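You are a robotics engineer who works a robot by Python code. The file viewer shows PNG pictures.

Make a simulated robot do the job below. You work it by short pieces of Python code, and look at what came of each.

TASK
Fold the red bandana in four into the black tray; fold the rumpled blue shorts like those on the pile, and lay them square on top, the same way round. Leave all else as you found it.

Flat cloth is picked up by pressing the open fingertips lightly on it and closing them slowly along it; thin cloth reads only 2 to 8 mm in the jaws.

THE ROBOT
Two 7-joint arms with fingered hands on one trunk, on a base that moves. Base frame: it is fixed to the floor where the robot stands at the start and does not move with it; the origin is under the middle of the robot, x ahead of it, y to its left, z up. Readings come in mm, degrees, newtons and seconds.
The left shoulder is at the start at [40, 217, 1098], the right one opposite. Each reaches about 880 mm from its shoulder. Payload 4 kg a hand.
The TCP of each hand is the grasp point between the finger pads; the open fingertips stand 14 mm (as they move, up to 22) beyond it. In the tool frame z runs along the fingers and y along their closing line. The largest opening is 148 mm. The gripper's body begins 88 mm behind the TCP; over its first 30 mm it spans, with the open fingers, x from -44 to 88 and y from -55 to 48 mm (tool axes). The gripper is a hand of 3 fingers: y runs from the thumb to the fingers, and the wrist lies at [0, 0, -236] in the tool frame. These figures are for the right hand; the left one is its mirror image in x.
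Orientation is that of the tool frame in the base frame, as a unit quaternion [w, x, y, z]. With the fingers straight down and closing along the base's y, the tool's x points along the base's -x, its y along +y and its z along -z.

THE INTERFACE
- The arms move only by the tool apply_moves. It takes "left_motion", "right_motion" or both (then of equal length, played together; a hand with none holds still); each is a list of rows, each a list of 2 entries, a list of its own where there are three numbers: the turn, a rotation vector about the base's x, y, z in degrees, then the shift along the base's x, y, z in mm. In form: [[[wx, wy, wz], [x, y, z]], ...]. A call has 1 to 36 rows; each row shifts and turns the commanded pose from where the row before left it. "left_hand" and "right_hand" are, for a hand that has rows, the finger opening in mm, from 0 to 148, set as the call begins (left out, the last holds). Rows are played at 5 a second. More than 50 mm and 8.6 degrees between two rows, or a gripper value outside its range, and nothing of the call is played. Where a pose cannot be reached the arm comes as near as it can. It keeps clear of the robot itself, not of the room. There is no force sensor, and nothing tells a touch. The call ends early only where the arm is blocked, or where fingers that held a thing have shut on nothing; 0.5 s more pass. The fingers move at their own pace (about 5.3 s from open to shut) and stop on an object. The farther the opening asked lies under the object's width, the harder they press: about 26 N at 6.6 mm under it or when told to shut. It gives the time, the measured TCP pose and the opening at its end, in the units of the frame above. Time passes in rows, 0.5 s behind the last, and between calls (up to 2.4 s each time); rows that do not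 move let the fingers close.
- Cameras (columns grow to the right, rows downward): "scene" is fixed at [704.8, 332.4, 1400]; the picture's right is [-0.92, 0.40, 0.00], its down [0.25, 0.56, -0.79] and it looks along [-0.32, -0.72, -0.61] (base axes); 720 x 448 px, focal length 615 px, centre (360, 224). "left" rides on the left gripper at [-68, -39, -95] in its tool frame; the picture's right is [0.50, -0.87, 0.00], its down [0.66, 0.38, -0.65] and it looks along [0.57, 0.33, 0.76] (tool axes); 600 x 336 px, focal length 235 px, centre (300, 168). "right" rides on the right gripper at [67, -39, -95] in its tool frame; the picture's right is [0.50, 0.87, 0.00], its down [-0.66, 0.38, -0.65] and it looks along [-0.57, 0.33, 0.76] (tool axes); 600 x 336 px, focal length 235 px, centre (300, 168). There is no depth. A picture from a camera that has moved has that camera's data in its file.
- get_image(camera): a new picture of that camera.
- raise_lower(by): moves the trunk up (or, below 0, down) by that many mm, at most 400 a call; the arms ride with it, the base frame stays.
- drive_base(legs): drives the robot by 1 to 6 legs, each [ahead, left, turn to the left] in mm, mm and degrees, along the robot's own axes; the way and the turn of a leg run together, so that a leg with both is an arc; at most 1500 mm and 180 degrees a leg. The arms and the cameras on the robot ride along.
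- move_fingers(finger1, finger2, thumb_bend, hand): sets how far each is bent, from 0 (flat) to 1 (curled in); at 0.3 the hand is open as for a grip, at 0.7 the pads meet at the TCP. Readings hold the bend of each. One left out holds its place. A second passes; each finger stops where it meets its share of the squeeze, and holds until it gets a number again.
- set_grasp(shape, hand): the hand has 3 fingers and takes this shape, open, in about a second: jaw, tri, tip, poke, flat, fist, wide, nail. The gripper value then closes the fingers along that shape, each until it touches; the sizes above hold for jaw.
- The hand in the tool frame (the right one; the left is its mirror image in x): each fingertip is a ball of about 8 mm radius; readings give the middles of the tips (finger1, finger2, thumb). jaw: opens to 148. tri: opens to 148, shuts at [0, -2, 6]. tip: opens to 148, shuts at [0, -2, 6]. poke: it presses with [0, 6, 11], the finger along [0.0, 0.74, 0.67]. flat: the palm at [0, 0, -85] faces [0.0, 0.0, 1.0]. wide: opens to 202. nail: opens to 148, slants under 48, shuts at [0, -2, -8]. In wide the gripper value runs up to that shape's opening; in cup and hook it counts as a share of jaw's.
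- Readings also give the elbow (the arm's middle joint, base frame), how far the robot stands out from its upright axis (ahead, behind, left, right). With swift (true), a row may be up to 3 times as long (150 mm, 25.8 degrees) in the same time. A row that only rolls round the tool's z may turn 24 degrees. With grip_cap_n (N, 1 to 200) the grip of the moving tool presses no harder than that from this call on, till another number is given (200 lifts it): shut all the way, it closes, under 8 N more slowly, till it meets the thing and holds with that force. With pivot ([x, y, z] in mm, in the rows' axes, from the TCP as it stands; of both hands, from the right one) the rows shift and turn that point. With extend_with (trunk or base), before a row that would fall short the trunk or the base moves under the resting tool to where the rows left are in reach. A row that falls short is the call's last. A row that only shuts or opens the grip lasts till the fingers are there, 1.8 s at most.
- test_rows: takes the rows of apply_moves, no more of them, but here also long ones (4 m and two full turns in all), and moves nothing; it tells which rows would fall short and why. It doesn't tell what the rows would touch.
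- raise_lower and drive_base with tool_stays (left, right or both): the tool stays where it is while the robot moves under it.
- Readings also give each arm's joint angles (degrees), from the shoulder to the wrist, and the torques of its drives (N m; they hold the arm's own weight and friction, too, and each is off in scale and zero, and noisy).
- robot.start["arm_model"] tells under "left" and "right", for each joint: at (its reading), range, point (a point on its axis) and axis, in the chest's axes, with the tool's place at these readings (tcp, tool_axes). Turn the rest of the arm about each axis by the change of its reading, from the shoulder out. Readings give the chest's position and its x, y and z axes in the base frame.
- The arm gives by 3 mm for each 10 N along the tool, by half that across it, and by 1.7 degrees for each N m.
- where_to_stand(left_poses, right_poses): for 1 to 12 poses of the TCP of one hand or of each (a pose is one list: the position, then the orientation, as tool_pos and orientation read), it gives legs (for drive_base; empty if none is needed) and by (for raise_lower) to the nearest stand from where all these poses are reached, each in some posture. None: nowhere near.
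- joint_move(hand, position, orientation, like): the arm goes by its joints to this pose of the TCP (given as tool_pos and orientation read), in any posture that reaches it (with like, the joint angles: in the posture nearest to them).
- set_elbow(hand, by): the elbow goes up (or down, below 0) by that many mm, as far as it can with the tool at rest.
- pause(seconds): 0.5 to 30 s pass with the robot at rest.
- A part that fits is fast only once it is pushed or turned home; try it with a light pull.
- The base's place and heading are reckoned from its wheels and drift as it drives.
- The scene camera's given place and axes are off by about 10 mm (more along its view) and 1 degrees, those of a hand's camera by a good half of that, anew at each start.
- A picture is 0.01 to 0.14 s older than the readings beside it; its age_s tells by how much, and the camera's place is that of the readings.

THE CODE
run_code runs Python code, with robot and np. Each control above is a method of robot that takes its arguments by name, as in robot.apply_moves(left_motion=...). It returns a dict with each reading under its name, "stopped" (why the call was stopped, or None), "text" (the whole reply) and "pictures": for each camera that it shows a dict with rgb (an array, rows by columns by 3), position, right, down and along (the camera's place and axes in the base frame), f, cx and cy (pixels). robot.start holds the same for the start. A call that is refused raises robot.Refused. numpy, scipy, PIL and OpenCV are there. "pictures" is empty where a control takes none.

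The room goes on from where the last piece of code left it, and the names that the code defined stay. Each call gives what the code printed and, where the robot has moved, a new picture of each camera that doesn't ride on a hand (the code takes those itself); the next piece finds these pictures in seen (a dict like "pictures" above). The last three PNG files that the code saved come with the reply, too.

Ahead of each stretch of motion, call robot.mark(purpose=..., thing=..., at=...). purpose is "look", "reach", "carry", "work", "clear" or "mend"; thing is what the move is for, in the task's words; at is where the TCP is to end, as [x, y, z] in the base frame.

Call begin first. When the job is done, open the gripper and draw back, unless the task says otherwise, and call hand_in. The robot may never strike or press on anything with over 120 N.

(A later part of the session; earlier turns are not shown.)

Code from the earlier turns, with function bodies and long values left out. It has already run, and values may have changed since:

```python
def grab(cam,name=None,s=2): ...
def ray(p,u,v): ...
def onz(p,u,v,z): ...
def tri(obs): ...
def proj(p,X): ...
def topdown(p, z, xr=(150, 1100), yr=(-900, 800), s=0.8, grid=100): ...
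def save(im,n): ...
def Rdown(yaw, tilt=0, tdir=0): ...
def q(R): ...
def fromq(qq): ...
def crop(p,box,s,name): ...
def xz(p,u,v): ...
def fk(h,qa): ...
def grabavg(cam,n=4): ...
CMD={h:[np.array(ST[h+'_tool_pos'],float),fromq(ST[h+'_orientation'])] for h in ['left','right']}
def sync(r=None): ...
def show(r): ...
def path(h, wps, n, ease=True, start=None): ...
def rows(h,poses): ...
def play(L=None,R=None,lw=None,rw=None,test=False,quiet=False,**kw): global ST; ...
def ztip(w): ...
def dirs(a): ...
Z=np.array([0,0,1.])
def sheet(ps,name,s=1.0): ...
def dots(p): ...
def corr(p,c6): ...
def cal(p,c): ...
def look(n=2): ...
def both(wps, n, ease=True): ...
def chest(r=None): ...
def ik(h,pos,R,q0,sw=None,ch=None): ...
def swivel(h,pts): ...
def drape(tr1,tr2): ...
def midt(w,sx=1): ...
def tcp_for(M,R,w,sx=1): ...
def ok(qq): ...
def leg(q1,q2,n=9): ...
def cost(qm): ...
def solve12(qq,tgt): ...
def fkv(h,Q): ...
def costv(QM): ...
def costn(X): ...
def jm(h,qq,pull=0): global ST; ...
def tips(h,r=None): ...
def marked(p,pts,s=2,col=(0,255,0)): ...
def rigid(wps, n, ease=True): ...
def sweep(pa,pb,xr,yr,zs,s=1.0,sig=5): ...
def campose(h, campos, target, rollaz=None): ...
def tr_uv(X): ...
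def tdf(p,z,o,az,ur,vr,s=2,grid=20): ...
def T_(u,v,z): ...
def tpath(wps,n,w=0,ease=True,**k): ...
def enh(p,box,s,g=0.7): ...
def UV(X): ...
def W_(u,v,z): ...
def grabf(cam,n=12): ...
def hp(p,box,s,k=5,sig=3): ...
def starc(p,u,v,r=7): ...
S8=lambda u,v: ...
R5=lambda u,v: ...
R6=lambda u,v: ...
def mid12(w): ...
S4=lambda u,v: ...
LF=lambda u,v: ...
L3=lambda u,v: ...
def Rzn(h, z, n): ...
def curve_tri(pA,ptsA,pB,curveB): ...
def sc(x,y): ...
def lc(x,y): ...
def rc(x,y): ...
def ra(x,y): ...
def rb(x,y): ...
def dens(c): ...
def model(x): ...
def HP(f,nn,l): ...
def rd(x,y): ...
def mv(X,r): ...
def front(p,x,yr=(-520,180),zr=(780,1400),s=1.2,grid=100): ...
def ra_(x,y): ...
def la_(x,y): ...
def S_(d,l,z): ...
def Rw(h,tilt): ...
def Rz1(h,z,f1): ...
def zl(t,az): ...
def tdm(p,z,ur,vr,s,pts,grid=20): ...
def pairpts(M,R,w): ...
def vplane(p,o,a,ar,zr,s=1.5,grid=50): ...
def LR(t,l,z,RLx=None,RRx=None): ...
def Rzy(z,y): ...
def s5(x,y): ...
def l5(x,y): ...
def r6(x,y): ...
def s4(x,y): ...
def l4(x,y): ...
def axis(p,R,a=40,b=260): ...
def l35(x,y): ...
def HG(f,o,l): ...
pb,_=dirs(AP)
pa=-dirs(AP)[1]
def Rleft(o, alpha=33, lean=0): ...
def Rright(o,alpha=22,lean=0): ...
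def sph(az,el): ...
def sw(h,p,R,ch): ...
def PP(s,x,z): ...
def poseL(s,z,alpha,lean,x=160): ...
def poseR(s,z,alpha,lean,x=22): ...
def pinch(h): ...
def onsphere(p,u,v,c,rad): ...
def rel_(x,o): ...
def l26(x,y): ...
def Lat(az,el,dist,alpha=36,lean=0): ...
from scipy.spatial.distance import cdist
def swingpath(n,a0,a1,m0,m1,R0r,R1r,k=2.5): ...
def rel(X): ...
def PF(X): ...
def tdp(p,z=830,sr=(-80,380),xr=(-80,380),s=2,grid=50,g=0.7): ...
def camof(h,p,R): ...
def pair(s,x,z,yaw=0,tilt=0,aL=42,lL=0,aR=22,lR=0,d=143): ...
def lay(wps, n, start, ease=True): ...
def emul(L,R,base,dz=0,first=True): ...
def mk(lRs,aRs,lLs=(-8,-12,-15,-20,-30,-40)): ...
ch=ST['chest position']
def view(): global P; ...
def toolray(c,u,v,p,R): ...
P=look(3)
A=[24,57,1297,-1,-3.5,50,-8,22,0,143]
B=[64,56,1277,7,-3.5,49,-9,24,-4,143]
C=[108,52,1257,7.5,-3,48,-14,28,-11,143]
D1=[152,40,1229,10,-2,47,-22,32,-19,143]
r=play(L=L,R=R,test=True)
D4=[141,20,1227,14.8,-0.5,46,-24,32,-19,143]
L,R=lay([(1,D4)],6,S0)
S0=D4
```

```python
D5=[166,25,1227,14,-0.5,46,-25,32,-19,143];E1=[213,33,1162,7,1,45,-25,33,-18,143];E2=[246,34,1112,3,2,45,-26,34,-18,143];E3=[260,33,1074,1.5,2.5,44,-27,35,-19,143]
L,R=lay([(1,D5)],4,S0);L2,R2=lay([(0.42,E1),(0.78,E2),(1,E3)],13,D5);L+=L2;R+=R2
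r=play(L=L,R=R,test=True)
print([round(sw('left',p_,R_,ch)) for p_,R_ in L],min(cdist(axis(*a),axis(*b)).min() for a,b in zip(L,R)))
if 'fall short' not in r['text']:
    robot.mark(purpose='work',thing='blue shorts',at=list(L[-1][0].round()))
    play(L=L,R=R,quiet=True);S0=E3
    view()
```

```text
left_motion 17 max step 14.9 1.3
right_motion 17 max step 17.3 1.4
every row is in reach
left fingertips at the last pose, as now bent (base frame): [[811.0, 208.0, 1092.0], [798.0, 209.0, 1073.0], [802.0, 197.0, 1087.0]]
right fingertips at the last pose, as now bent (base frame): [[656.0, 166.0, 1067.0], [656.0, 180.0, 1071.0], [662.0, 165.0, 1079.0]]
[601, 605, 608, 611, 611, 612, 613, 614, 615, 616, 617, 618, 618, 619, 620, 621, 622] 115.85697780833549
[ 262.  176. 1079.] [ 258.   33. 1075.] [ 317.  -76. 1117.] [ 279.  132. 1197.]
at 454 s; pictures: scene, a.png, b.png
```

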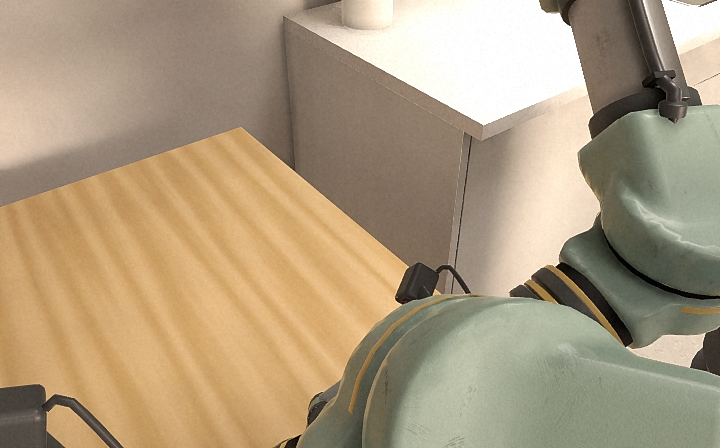

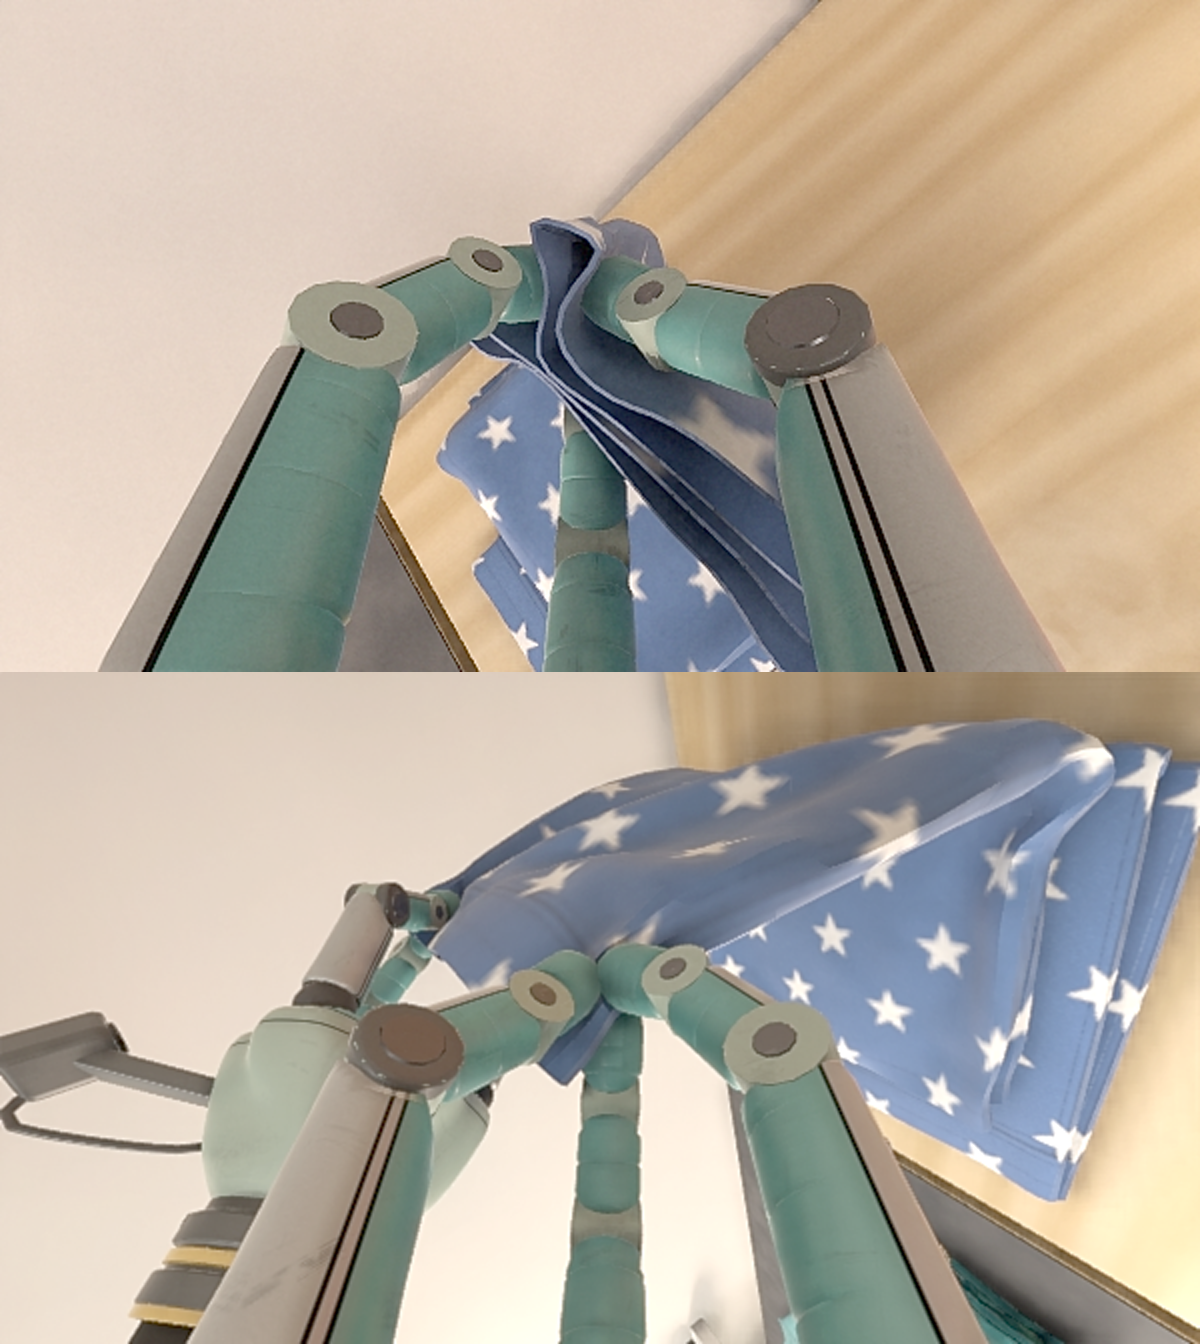

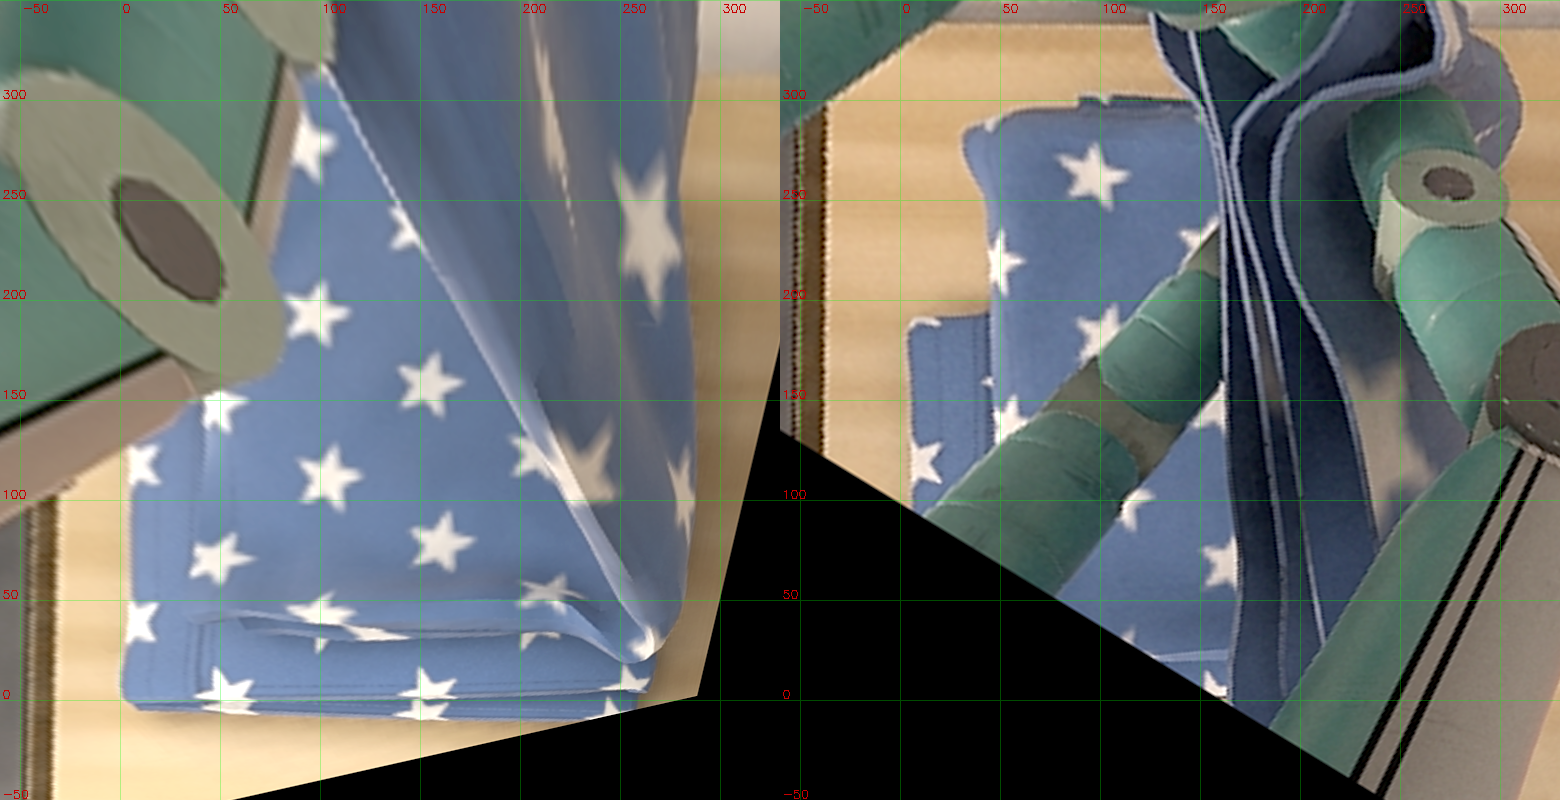

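```python
H0=[238,31,1054,0,3,44,-29,35,-19,143];H1=[190,25,1030,-3,3,43,-33,36,-19,143];H2=[116,18,972,-5,2,42,-44,37,-16,143];H3=[62,14,903,-6,0,42,-55,37,-15,143]
L,R=lay([(0.12,H0),(0.33,H1),(0.68,H2),(1,H3)],17,S0)
r=play(L=L,R=R,test=True)
print(min(cdist(axis(*a),axis(*b)).min() for a,b in zip(L,R)))
if 'fall short' not in r['text']:
    robot.mark(purpose='work',thing='blue shorts',at=list(L[-1][0].round()))
    play(L=L,R=R,quiet=True);S0=H3
    view()
    save(tdp(P['left'],z=852,s=2.4,sr=(-60,330),xr=(-50,350)),'b')
```

```text
left_motion 17 max step 22.0 2.6
right_motion 17 max step 20.4 1.1
every row is in reach
left fingertips at the last pose, as now bent (base frame): [[738.0, 420.0, 912.0], [727.0, 410.0, 894.0], [731.0, 407.0, 912.0]]
right fingertips at the last pose, as now bent (base frame): [[590.0, 353.0, 896.0], [590.0, 368.0, 902.0], [597.0, 353.0, 908.0]]
118.79627989696728
[ 43. 156. 901.] [ 59.  14. 904.] [134. -83. 951.] [   6.  117. 1016.]
at 459 s; pictures: scene, a.png, b.png
```

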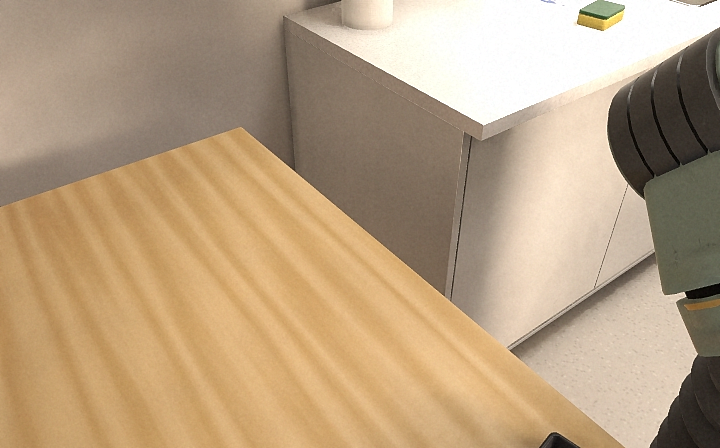

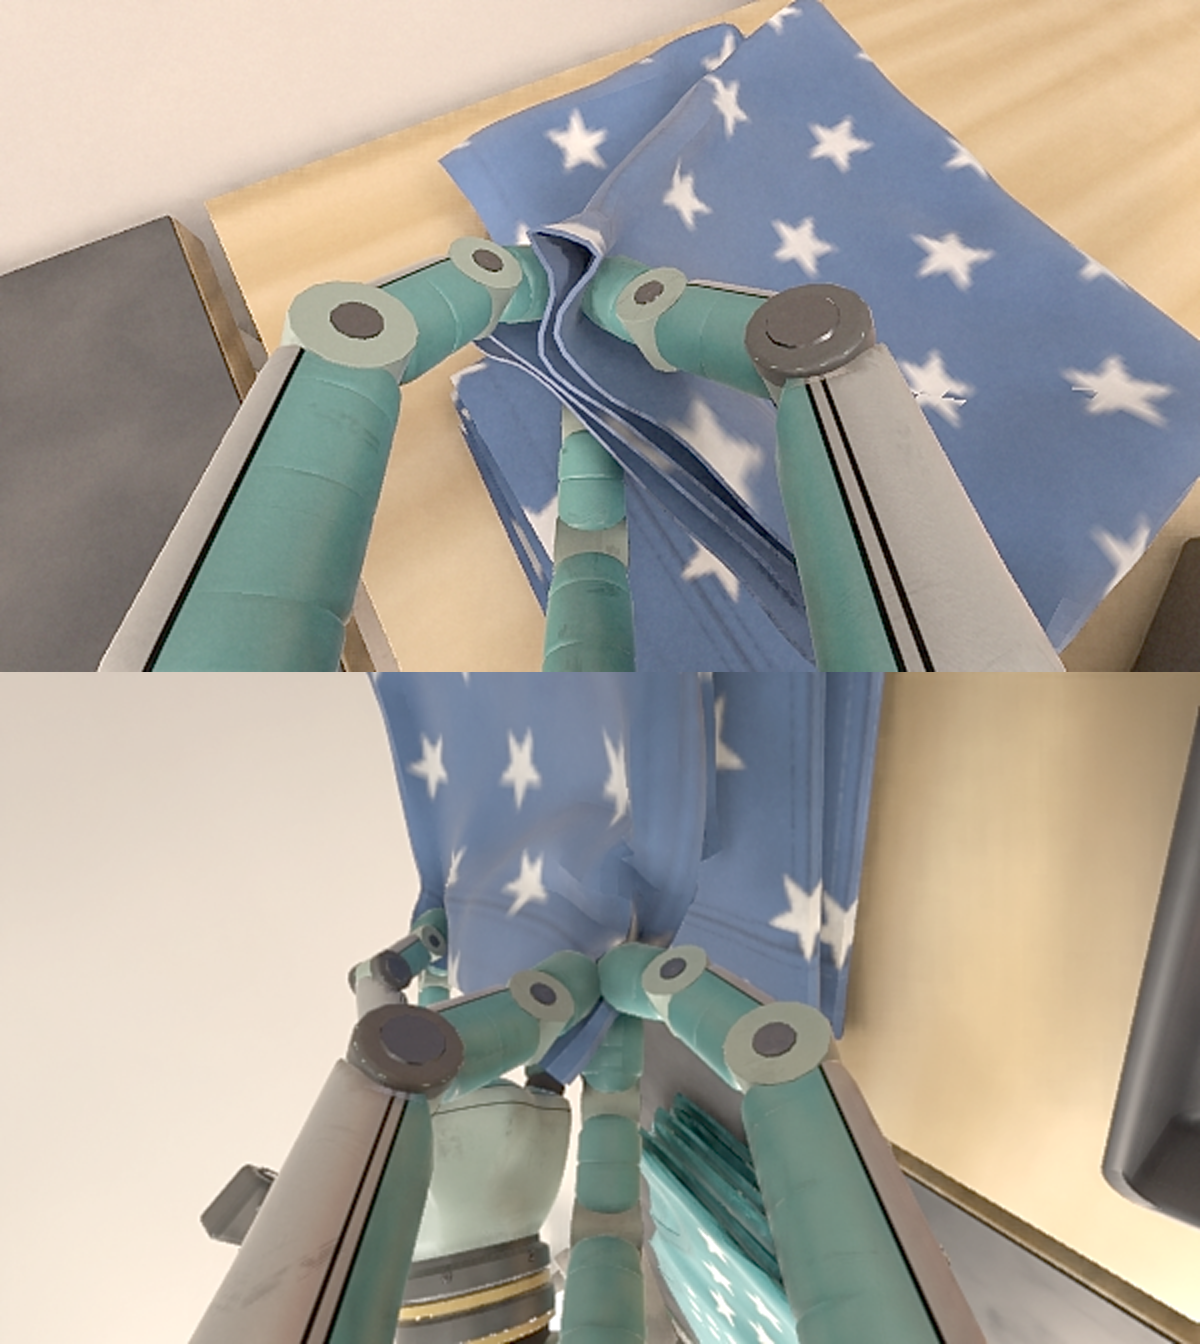

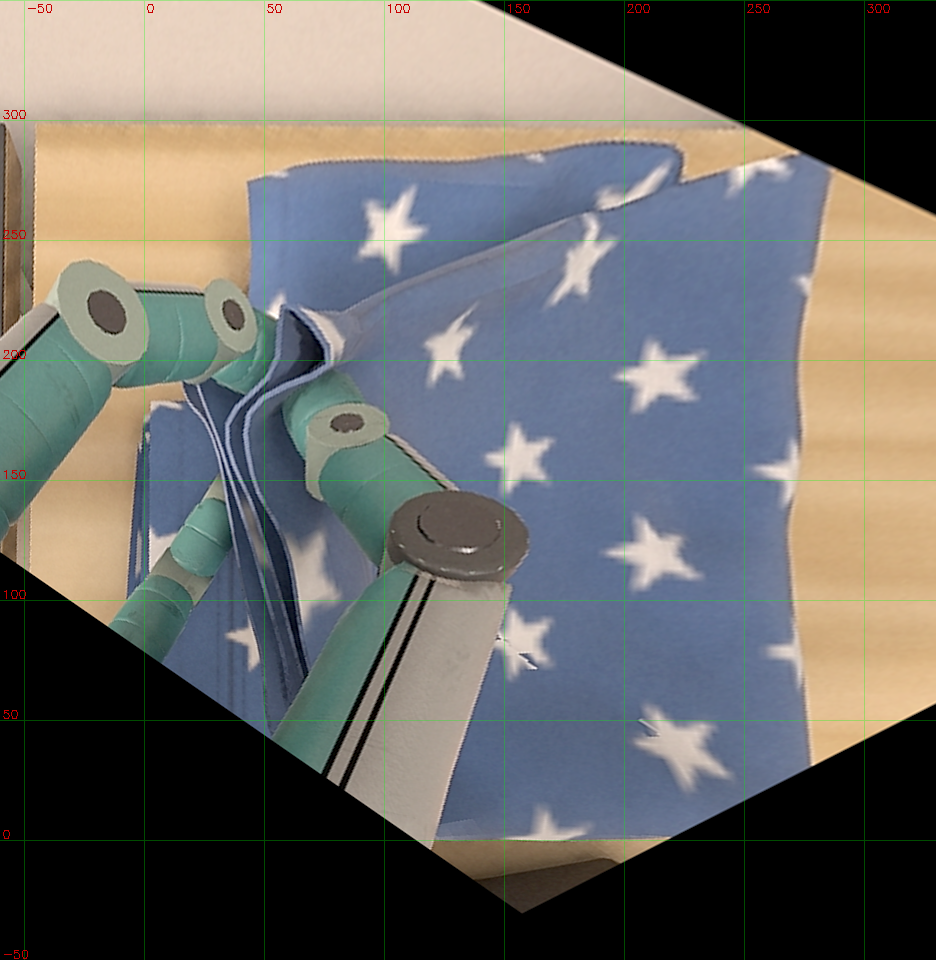

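```python
for lR in (-32,-25,-18):
    J=[43,14,868,-4.8,2,42,-56,36,lR,143]
    L,R=lay([(1,J)],6,S0)
    r=play(L=L,R=R,test=True)
    print(lR,min(cdist(axis(*a),axis(*b)).min() for a,b in zip(L,R)),sw('right',*R[-1],ch))
    if 'fall short' not in r['text']: break
def fing(h,p,R,rad=0):
    out=[]
    for d in ([-0.866,0.5,0],[0.866,0.5,0],[0,-1,0]):
        d=np.array(d);out.append([PF(p+R.apply(d*r_+Z*z_)).tolist() for r_,z_ in [(8+rad,6),(30+rad*0.7,-13),(44+rad*0.5,-41)]])
    return out
for h,q in (('left',L[-1]),('right',R[-1])):
    for f in fing(h,*q,rad=17): print(h,f)
```

```text
left_motion 6 max step 7.1 0.5
right_motion 6 max step 8.3 3.6
right hand would fall short: row 4, 5, 6 (row 4: joint 2, 5 at its end (1 is at the shoulder); short by 7.0 mm and 3.0 degrees; another posture of the arm reaches the last pose; with extend_with the robot looks for a place from which the rows are in reach)
left fingertips at the last pose, as now bent (base frame): [[734.0, 435.0, 882.0], [724.0, 426.0, 865.0], [726.0, 422.0, 882.0]]
right fingertips at the last pose, as now bent (base frame): [[586.0, 370.0, 862.0], [585.0, 386.0, 864.0], [592.0, 373.0, 875.0]]
-32 125.10145345098947 591.3118894248046
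left_motion 6 max step 7.1 0.5
right_motion 6 max step 8.3 2.2
right hand would fall short: row 5, 6 (row 5: joint 2, 5 at its end (1 is at the shoulder); short by 8.0 mm and 2.0 degrees; another posture of the arm reaches the last pose; with extend_with the robot looks for a place from which the rows are in reach)
left fingertips at the last pose, as now bent (base frame): [[734.0, 435.0, 882.0], [724.0, 426.0, 865.0], [726.0, 422.0, 882.0]]
right fingertips at the last pose, as now bent (base frame): [[585.0, 371.0, 861.0], [585.0, 387.0, 865.0], [592.0, 372.0, 874.0]]
-25 126.45138133910098 581.0349226206602
left_motion 6 max step 7.1 0.5
right_motion 6 max step 8.3 0.9
every row is in reach
left fingertips at the last pose, as now bent (base frame): [[734.0, 435.0, 882.0], [724.0, 426.0, 865.0], [726.0, 422.0, 882.0]]
right fingertips at the last pose, as now bent (base frame): [[585.0, 372.0, 860.0], [585.0, 387.0, 866.0], [592.0, 372.0, 873.0]]
-18 127.92474718949222 571.5718223287521
left [[16.0, 178.0, 888.0], [-5.0, 176.0, 903.0], [-27.0, 163.0, 918.0]]
left [[27.0, 152.0, 855.0], [14.0, 132.0, 847.0], [-4.0, 108.0, 849.0]]
left [[51.0, 153.0, 891.0], [54.0, 134.0, 907.0], [47.0, 110.0, 924.0]]
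right [[22.0, 18.0, 871.0], [3.0, 6.0, 883.0], [-10.0, -15.0, 899.0]]
right [[54.0, -0.0, 848.0], [56.0, -25.0, 845.0], [56.0, -55.0, 851.0]]
right [[63.0, 21.0, 884.0], [72.0, 11.0, 906.0], [76.0, -9.0, 927.0]]
at 459 s; pictures: scene
```

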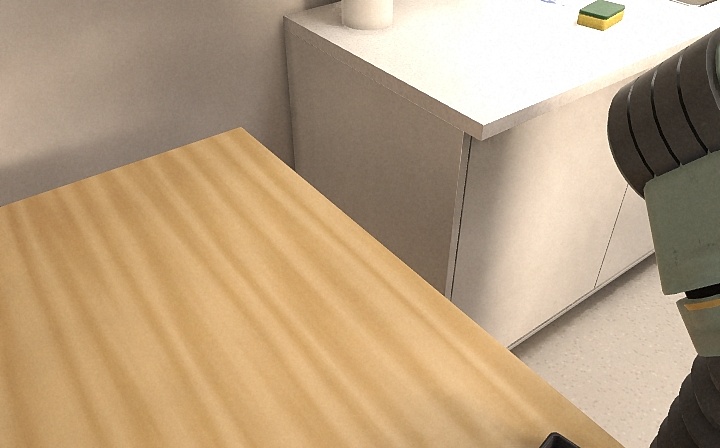

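```python
J=[44,14,870,-4.8,1.5,42,-56,36,-18,143]
L,R=lay([(1,J)],6,S0)
robot.mark(purpose='carry',thing='blue shorts',at=list(L[-1][0].round()))
play(L=L,R=R);S0=J
view()
save(tdp(P['left'],z=852,s=2.4,sr=(-60,330),xr=(-50,350)),'b')
```

```text
t 460.5 stopped None base [-20.9, 199.9, -0.1] chest [-15.1, 198.5, 1227.1]
left [723.5, 427.9, 880.1] err [-0.9  3.4 -1.3] rot [-0.1 -0.  -0.1] w 0.9 [0.68, 0.66, 0.69] tips [[-9.6, 6.4, 4.4], [12.9, 7.1, 6.0], [0.4, -4.1, 2.7]]
   q [55.4, 38.3, -73.5, 67.8, -146.4, 10.7, -25.6] tau [19.09, 4.38, 5.87, 0.59, -0.07, -0.67, 0.05] elb [275.0, 616.0, 1062.0]
right [584.5, 374.3, 874.1] err [0.4 2.4 1.1] rot [-0.2  0.2  0.3] w 0.0 [0.69, 0.69, 0.7] tips [[7.1, 4.0, 6.9], [-6.6, 10.3, 5.3], [-0.4, -6.6, 6.1]]
   q [86.6, -23.1, -136.1, 69.2, -164.7, 73.7, 142.8] tau [12.8, -2.38, 2.94, -1.83, -0.6, 0.12, -0.01] elb [345.0, 142.0, 1187.0]
[ 29. 156. 872.] [ 42.  15. 871.] [113. -85. 918.] [-12. 115. 985.]
at 461 s; pictures: scene, a.png, b.png
```

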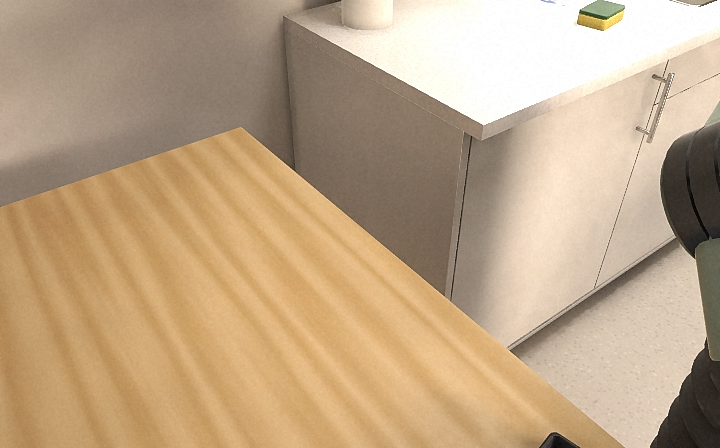

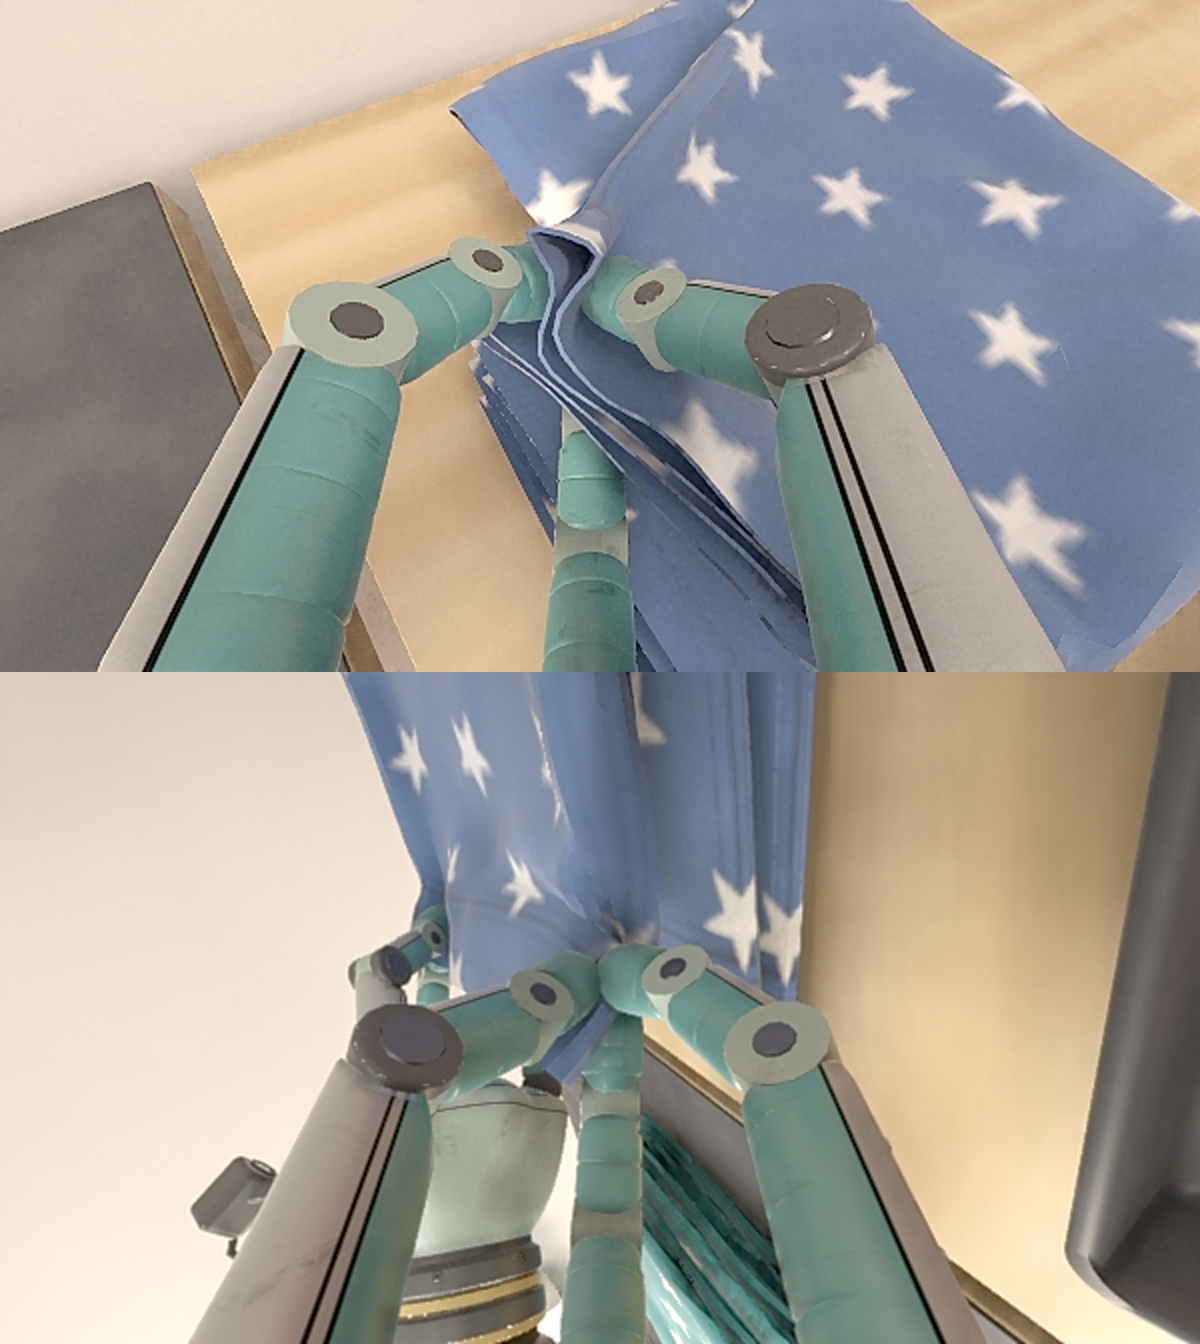

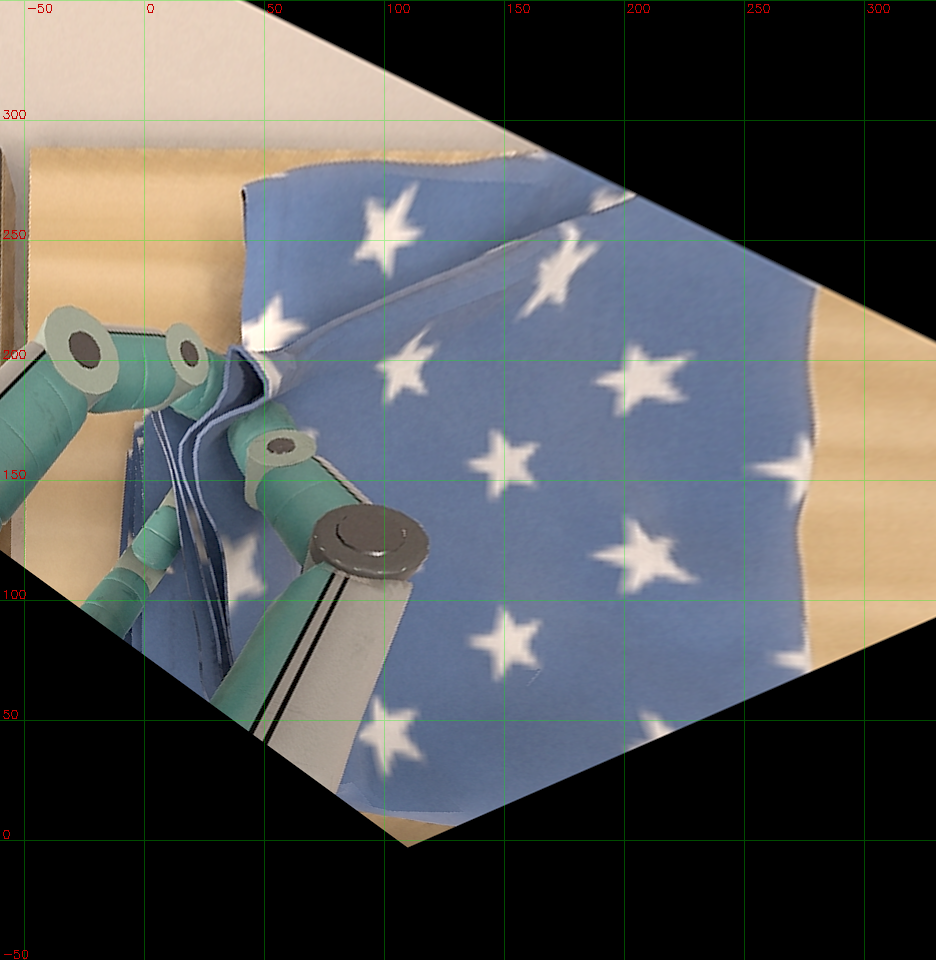

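```python
pl0,Rl0=CMD['left'];pr0,Rr0=CMD['right']
dl=-42*pa-10*pb+7*Z;dr=-3*pa-33*pb+24*Z
L=[(pl0,Rl0)]+path('left',[(1,pl0+dl)],6);R=[(pr0,Rr0)]+path('right',[(1,pr0+dr)],6)
r=play(L=L,R=R,test=True)
print(min(cdist(axis(*a),axis(*b)).min() for a,b in zip(L,R)))
if 'fall short' not in r['text']:
    robot.mark(purpose='clear',thing='blue shorts',at=list(L[-1][0].round()))
    play(L=L,R=R,lw=34,rw=34)
    view()
    save(tdp(P['left'],z=848,s=2.4,sr=(-60,330),xr=(-50,350)),'b')
```

```text
left_motion 7 max step 9.1 0.0
right_motion 7 max step 8.5 0.0
every row is in reach
left fingertips at the last pose, as now bent (base frame): [[715.0, 473.0, 889.0], [704.0, 464.0, 872.0], [707.0, 460.0, 889.0]]
right fingertips at the last pose, as now bent (base frame): [[553.0, 365.0, 887.0], [552.0, 381.0, 892.0], [560.0, 365.0, 899.0]]
128.04534452367565
t 464.1 stopped None base [-20.9, 199.9, -0.1] chest [-15.4, 198.8, 1227.6]
left [704.9, 465.6, 887.9] err [ 0.3  2.7 -0.5] rot [-0.1 -0.  -0.1] w 35.1 [0.61, 0.61, 0.6] tips [[-22.3, 11.4, 6.2], [21.5, 12.4, 6.6], [0.5, -25.8, 6.2]]
   q [55.7, 44.4, -75.5, 72.1, -143.0, 8.6, -25.6] tau [17.56, 3.58, 5.97, 1.19, -0.15, -0.51, -0.02] elb [256.0, 647.0, 1076.0]
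right [551.9, 369.3, 898.3] err [0.5 2.5 1.3] rot [-0.3  0.3  0.2] w 35.0 [0.61, 0.61, 0.61] tips [[21.9, 12.8, 6.9], [-21.6, 12.4, 5.7], [0.1, -24.8, 6.2]]
   q [92.8, -23.4, -136.0, 80.6, -164.9, 80.2, 146.5] tau [13.24, -0.42, 2.85, -1.98, -0.72, 0.29, 0.03] elb [346.0, 143.0, 1223.0]
[-13. 147. 880.] [ 39. -18. 895.] [ 110. -118.  942.] [-52. 106. 993.]
at 464 s; pictures: scene, a.png, b.png
```

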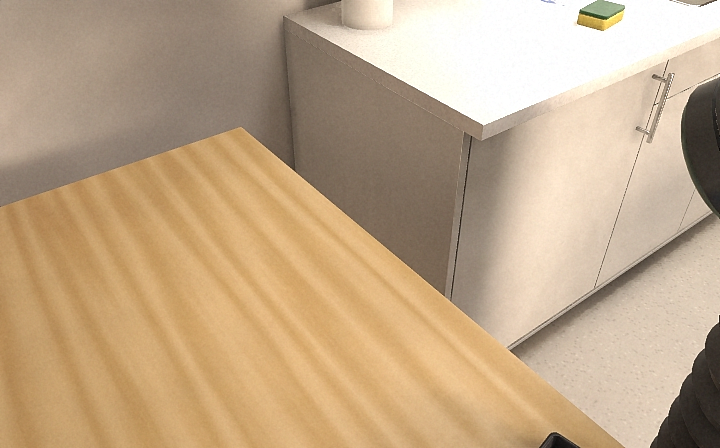

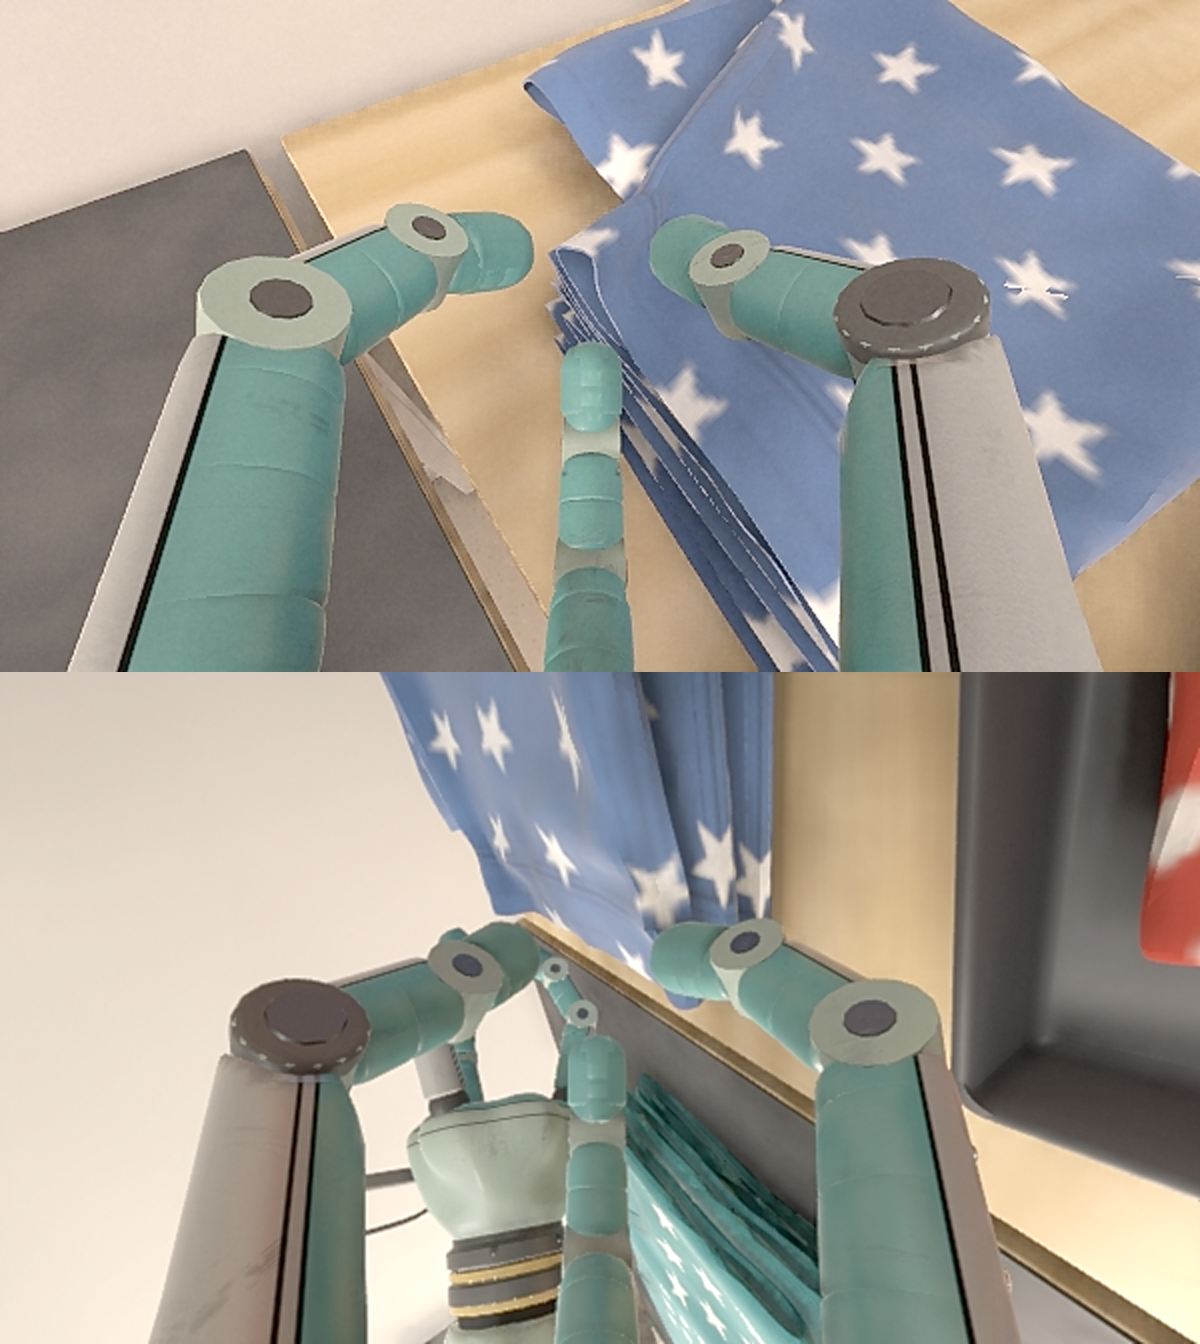

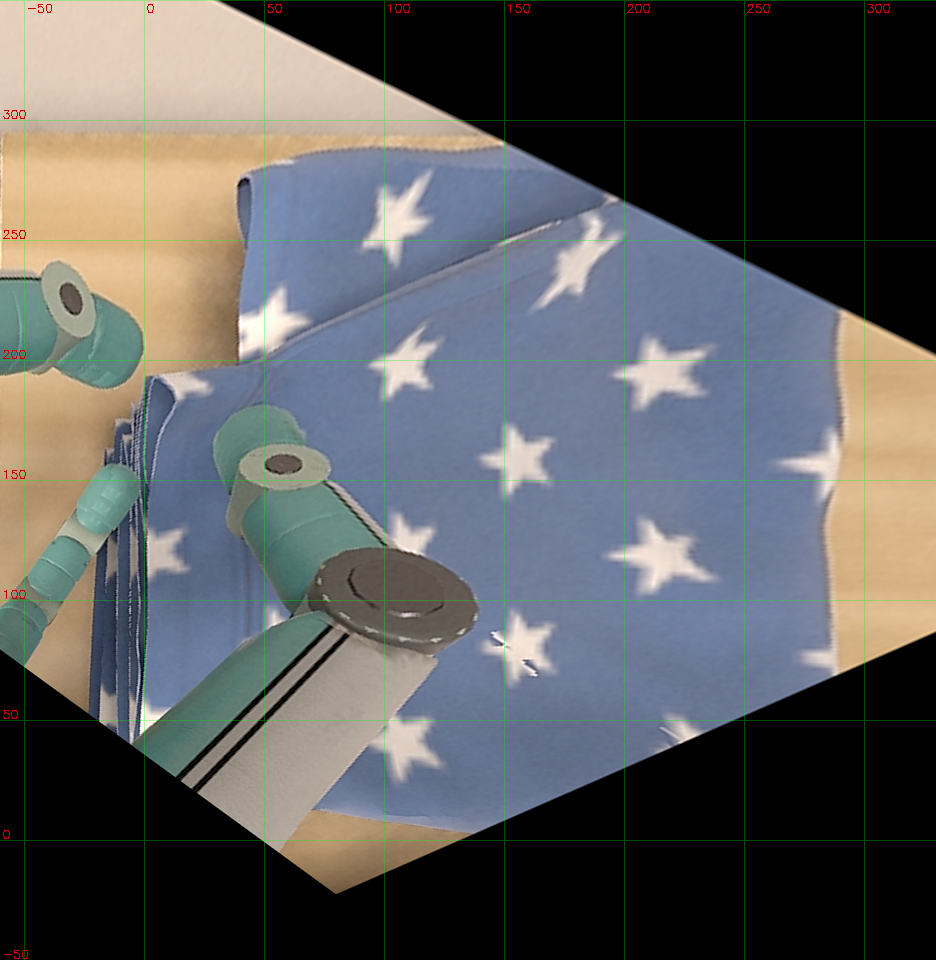

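```python
pts=[PP(0,0,845),PP(0,190,845),PP(45,290,840),PP(270,280,850),PP(270,0,850)]
tray=[np.array([425,232,810.]),np.array([581,167,834.]),np.array([486,387,834.])]
def tryv(h,s,x,z,al,le):
    R_=(Rleft if h=='left' else Rright)(pb,al,le);p=PP(s,x,z);c=camof(h,p,R_)
    print(h,(s,x,z,al,le),'cam',PF(c['position']),[proj(c,q)[0].round().astype(int).tolist() for q in pts],'tray',[proj(c,q)[0].round().astype(int).tolist() for q in tray],round(sw(h,p,R_,ch)))
    return p,R_
for a in [(20,120,1120,35,-30),(20,100,1120,30,-35),(0,90,1120,30,-40),(30,120,1150,25,-30)]: tryv('left',*a)
for a in [(240,-90,1120,50,-20),(260,-100,1120,55,-25),(280,-120,1130,60,-25),(300,-120,1130,60,-15)]: tryv('right',*a)
```

```text
left (20, 120, 1120, 35, -30) cam [  28.   96. 1236.] [[372, 234], [289, 152], [268, 96], [363, -4], [506, 107]] tray [[522, 251], [510, 142], [415, 268]] 520
left (20, 100, 1120, 30, -35) cam [  17.   84. 1238.] [[345, 225], [261, 148], [237, 92], [327, -4], [457, 101]] tray [[478, 230], [462, 132], [386, 254]] 516
left (0, 90, 1120, 30, -40) cam [ -13.   74. 1237.] [[339, 222], [255, 146], [232, 91], [321, 4], [443, 103]] tray [[466, 228], [448, 134], [380, 252]] 504
left (30, 120, 1150, 25, -30) cam [  37.  113. 1269.] [[350, 211], [268, 144], [241, 91], [324, -13], [453, 90]] tray [[470, 209], [458, 120], [387, 235]] 562
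right (240, -90, 1120, 50, -20) cam [ 291. -180. 1189.] [[404, 203], [327, 185], [296, 163], [268, 78], [384, 47]] tray [[563, 122], [424, 58], [458, 208]] 414
right (260, -100, 1120, 55, -25) cam [ 301. -185. 1200.] [[388, 229], [314, 211], [283, 189], [258, 107], [366, 86]] tray [[522, 156], [401, 97], [438, 233]] 421
right (280, -120, 1130, 60, -25) cam [ 318. -200. 1217.] [[374, 235], [304, 222], [273, 202], [246, 125], [346, 106]] tray [[484, 163], [378, 114], [419, 236]] 419
right (300, -120, 1130, 60, -15) cam [ 353. -200. 1209.] [[380, 209], [311, 201], [279, 185], [242, 114], [343, 88]] tray [[484, 134], [376, 94], [423, 207]] 412
at 464 s; pictures: none, as the robot has not moved
```

```python
pL,RL=tryv('left',70,130,1140,35,-28);pR,RR=tryv('right',270,-110,1125,57,-22)
pl0,Rl0=CMD['left'];pr0,Rr0=CMD['right']
L=path('left',[(0.3,pl0+80*Z-4*pa),(1,pL,RL)],14);R=path('right',[(0.3,pr0+75*Z-20*pb+30*pa),(1,pR,RR)],14)
r=play(L=L,R=R,test=True)
print(min(cdist(axis(*a),axis(*b)).min() for a,b in zip(L,R)))
if 'fall short' not in r['text']:
    robot.mark(purpose='clear',thing='blue shorts',at=list(L[-1][0].round()))
    play(L=L,R=R,lw=140,rw=140)
```

```text
left (70, 130, 1140, 35, -28) cam [  82.  106. 1256.] [[358, 252], [281, 173], [261, 119], [350, 23], [485, 134]] tray [[501, 268], [490, 166], [398, 284]] 542
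right (270, -110, 1125, 57, -22) cam [ 314. -193. 1205.] [[383, 222], [311, 207], [280, 188], [251, 110], [356, 87]] tray [[504, 147], [389, 95], [430, 223]] 416
left_motion 14 max step 24.5 2.7
right_motion 14 max step 32.6 2.2
every row is in reach
left fingertips at the last pose, as now bent (base frame): [[731.0, 390.0, 1148.0], [699.0, 393.0, 1119.0], [708.0, 355.0, 1139.0]]
right fingertips at the last pose, as now bent (base frame): [[508.0, 117.0, 1108.0], [532.0, 152.0, 1119.0], [542.0, 113.0, 1136.0]]
171.84613207265977
t 468.3 stopped None base [-20.9, 199.9, -0.1] chest [-15.1, 197.0, 1226.3]
left [708.5, 380.0, 1139.9] err [ 0.4  1.5 -0.1] rot [ 0.1 -0.2 -0.1] w 139.5 [0.32, 0.32, 0.32] tips [[-68.1, 39.2, 5.2], [68.2, 38.9, 6.1], [-0.1, -78.0, 6.0]]
   q [106.5, 35.3, -103.1, 79.1, -112.2, 57.6, -62.5] tau [19.32, -1.73, 6.22, -2.29, -0.24, -0.49, 0.01] elb [323.0, 599.0, 1310.0]
right [523.5, 128.3, 1125.8] err [-0.1  1.9  0.8] rot [-0.2  0.1 -0. ] w 139.8 [0.32, 0.32, 0.32] tips [[68.3, 38.6, 5.8], [-66.8, 39.6, 6.6], [0.4, -77.8, 5.8]]
   q [124.8, 13.9, -116.7, 112.9, -129.1, 90.7, 111.1] tau [12.52, 0.73, 3.7, -2.54, -0.78, 0.0, 0.0] elb [323.0, -83.0, 1422.0]
at 468 s; pictures: scene
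```

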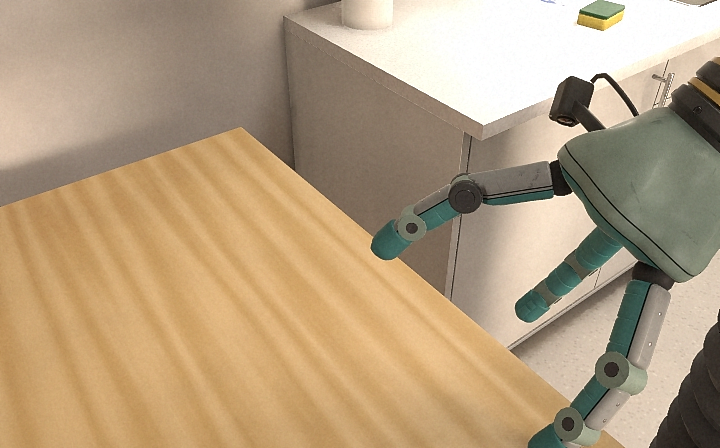

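```python
P=look(4)
save(np.vstack([enh(P['left'],(0,0,600,336),2,0.65),enh(P['right'],(0,0,600,336),2,0.65)]),'a')
save(np.hstack([tdp(P['left'],z=848,s=2,sr=(-60,330),xr=(-50,350)),tdp(P['right'],z=848,s=2,sr=(-60,330),xr=(-50,350))]),'b')
print(PF(P['left']['position']),PF(P['right']['position']))
```

```text
[  81.  106. 1256.] [ 312. -193. 1207.]
at 468 s; pictures: a.png, b.png
```

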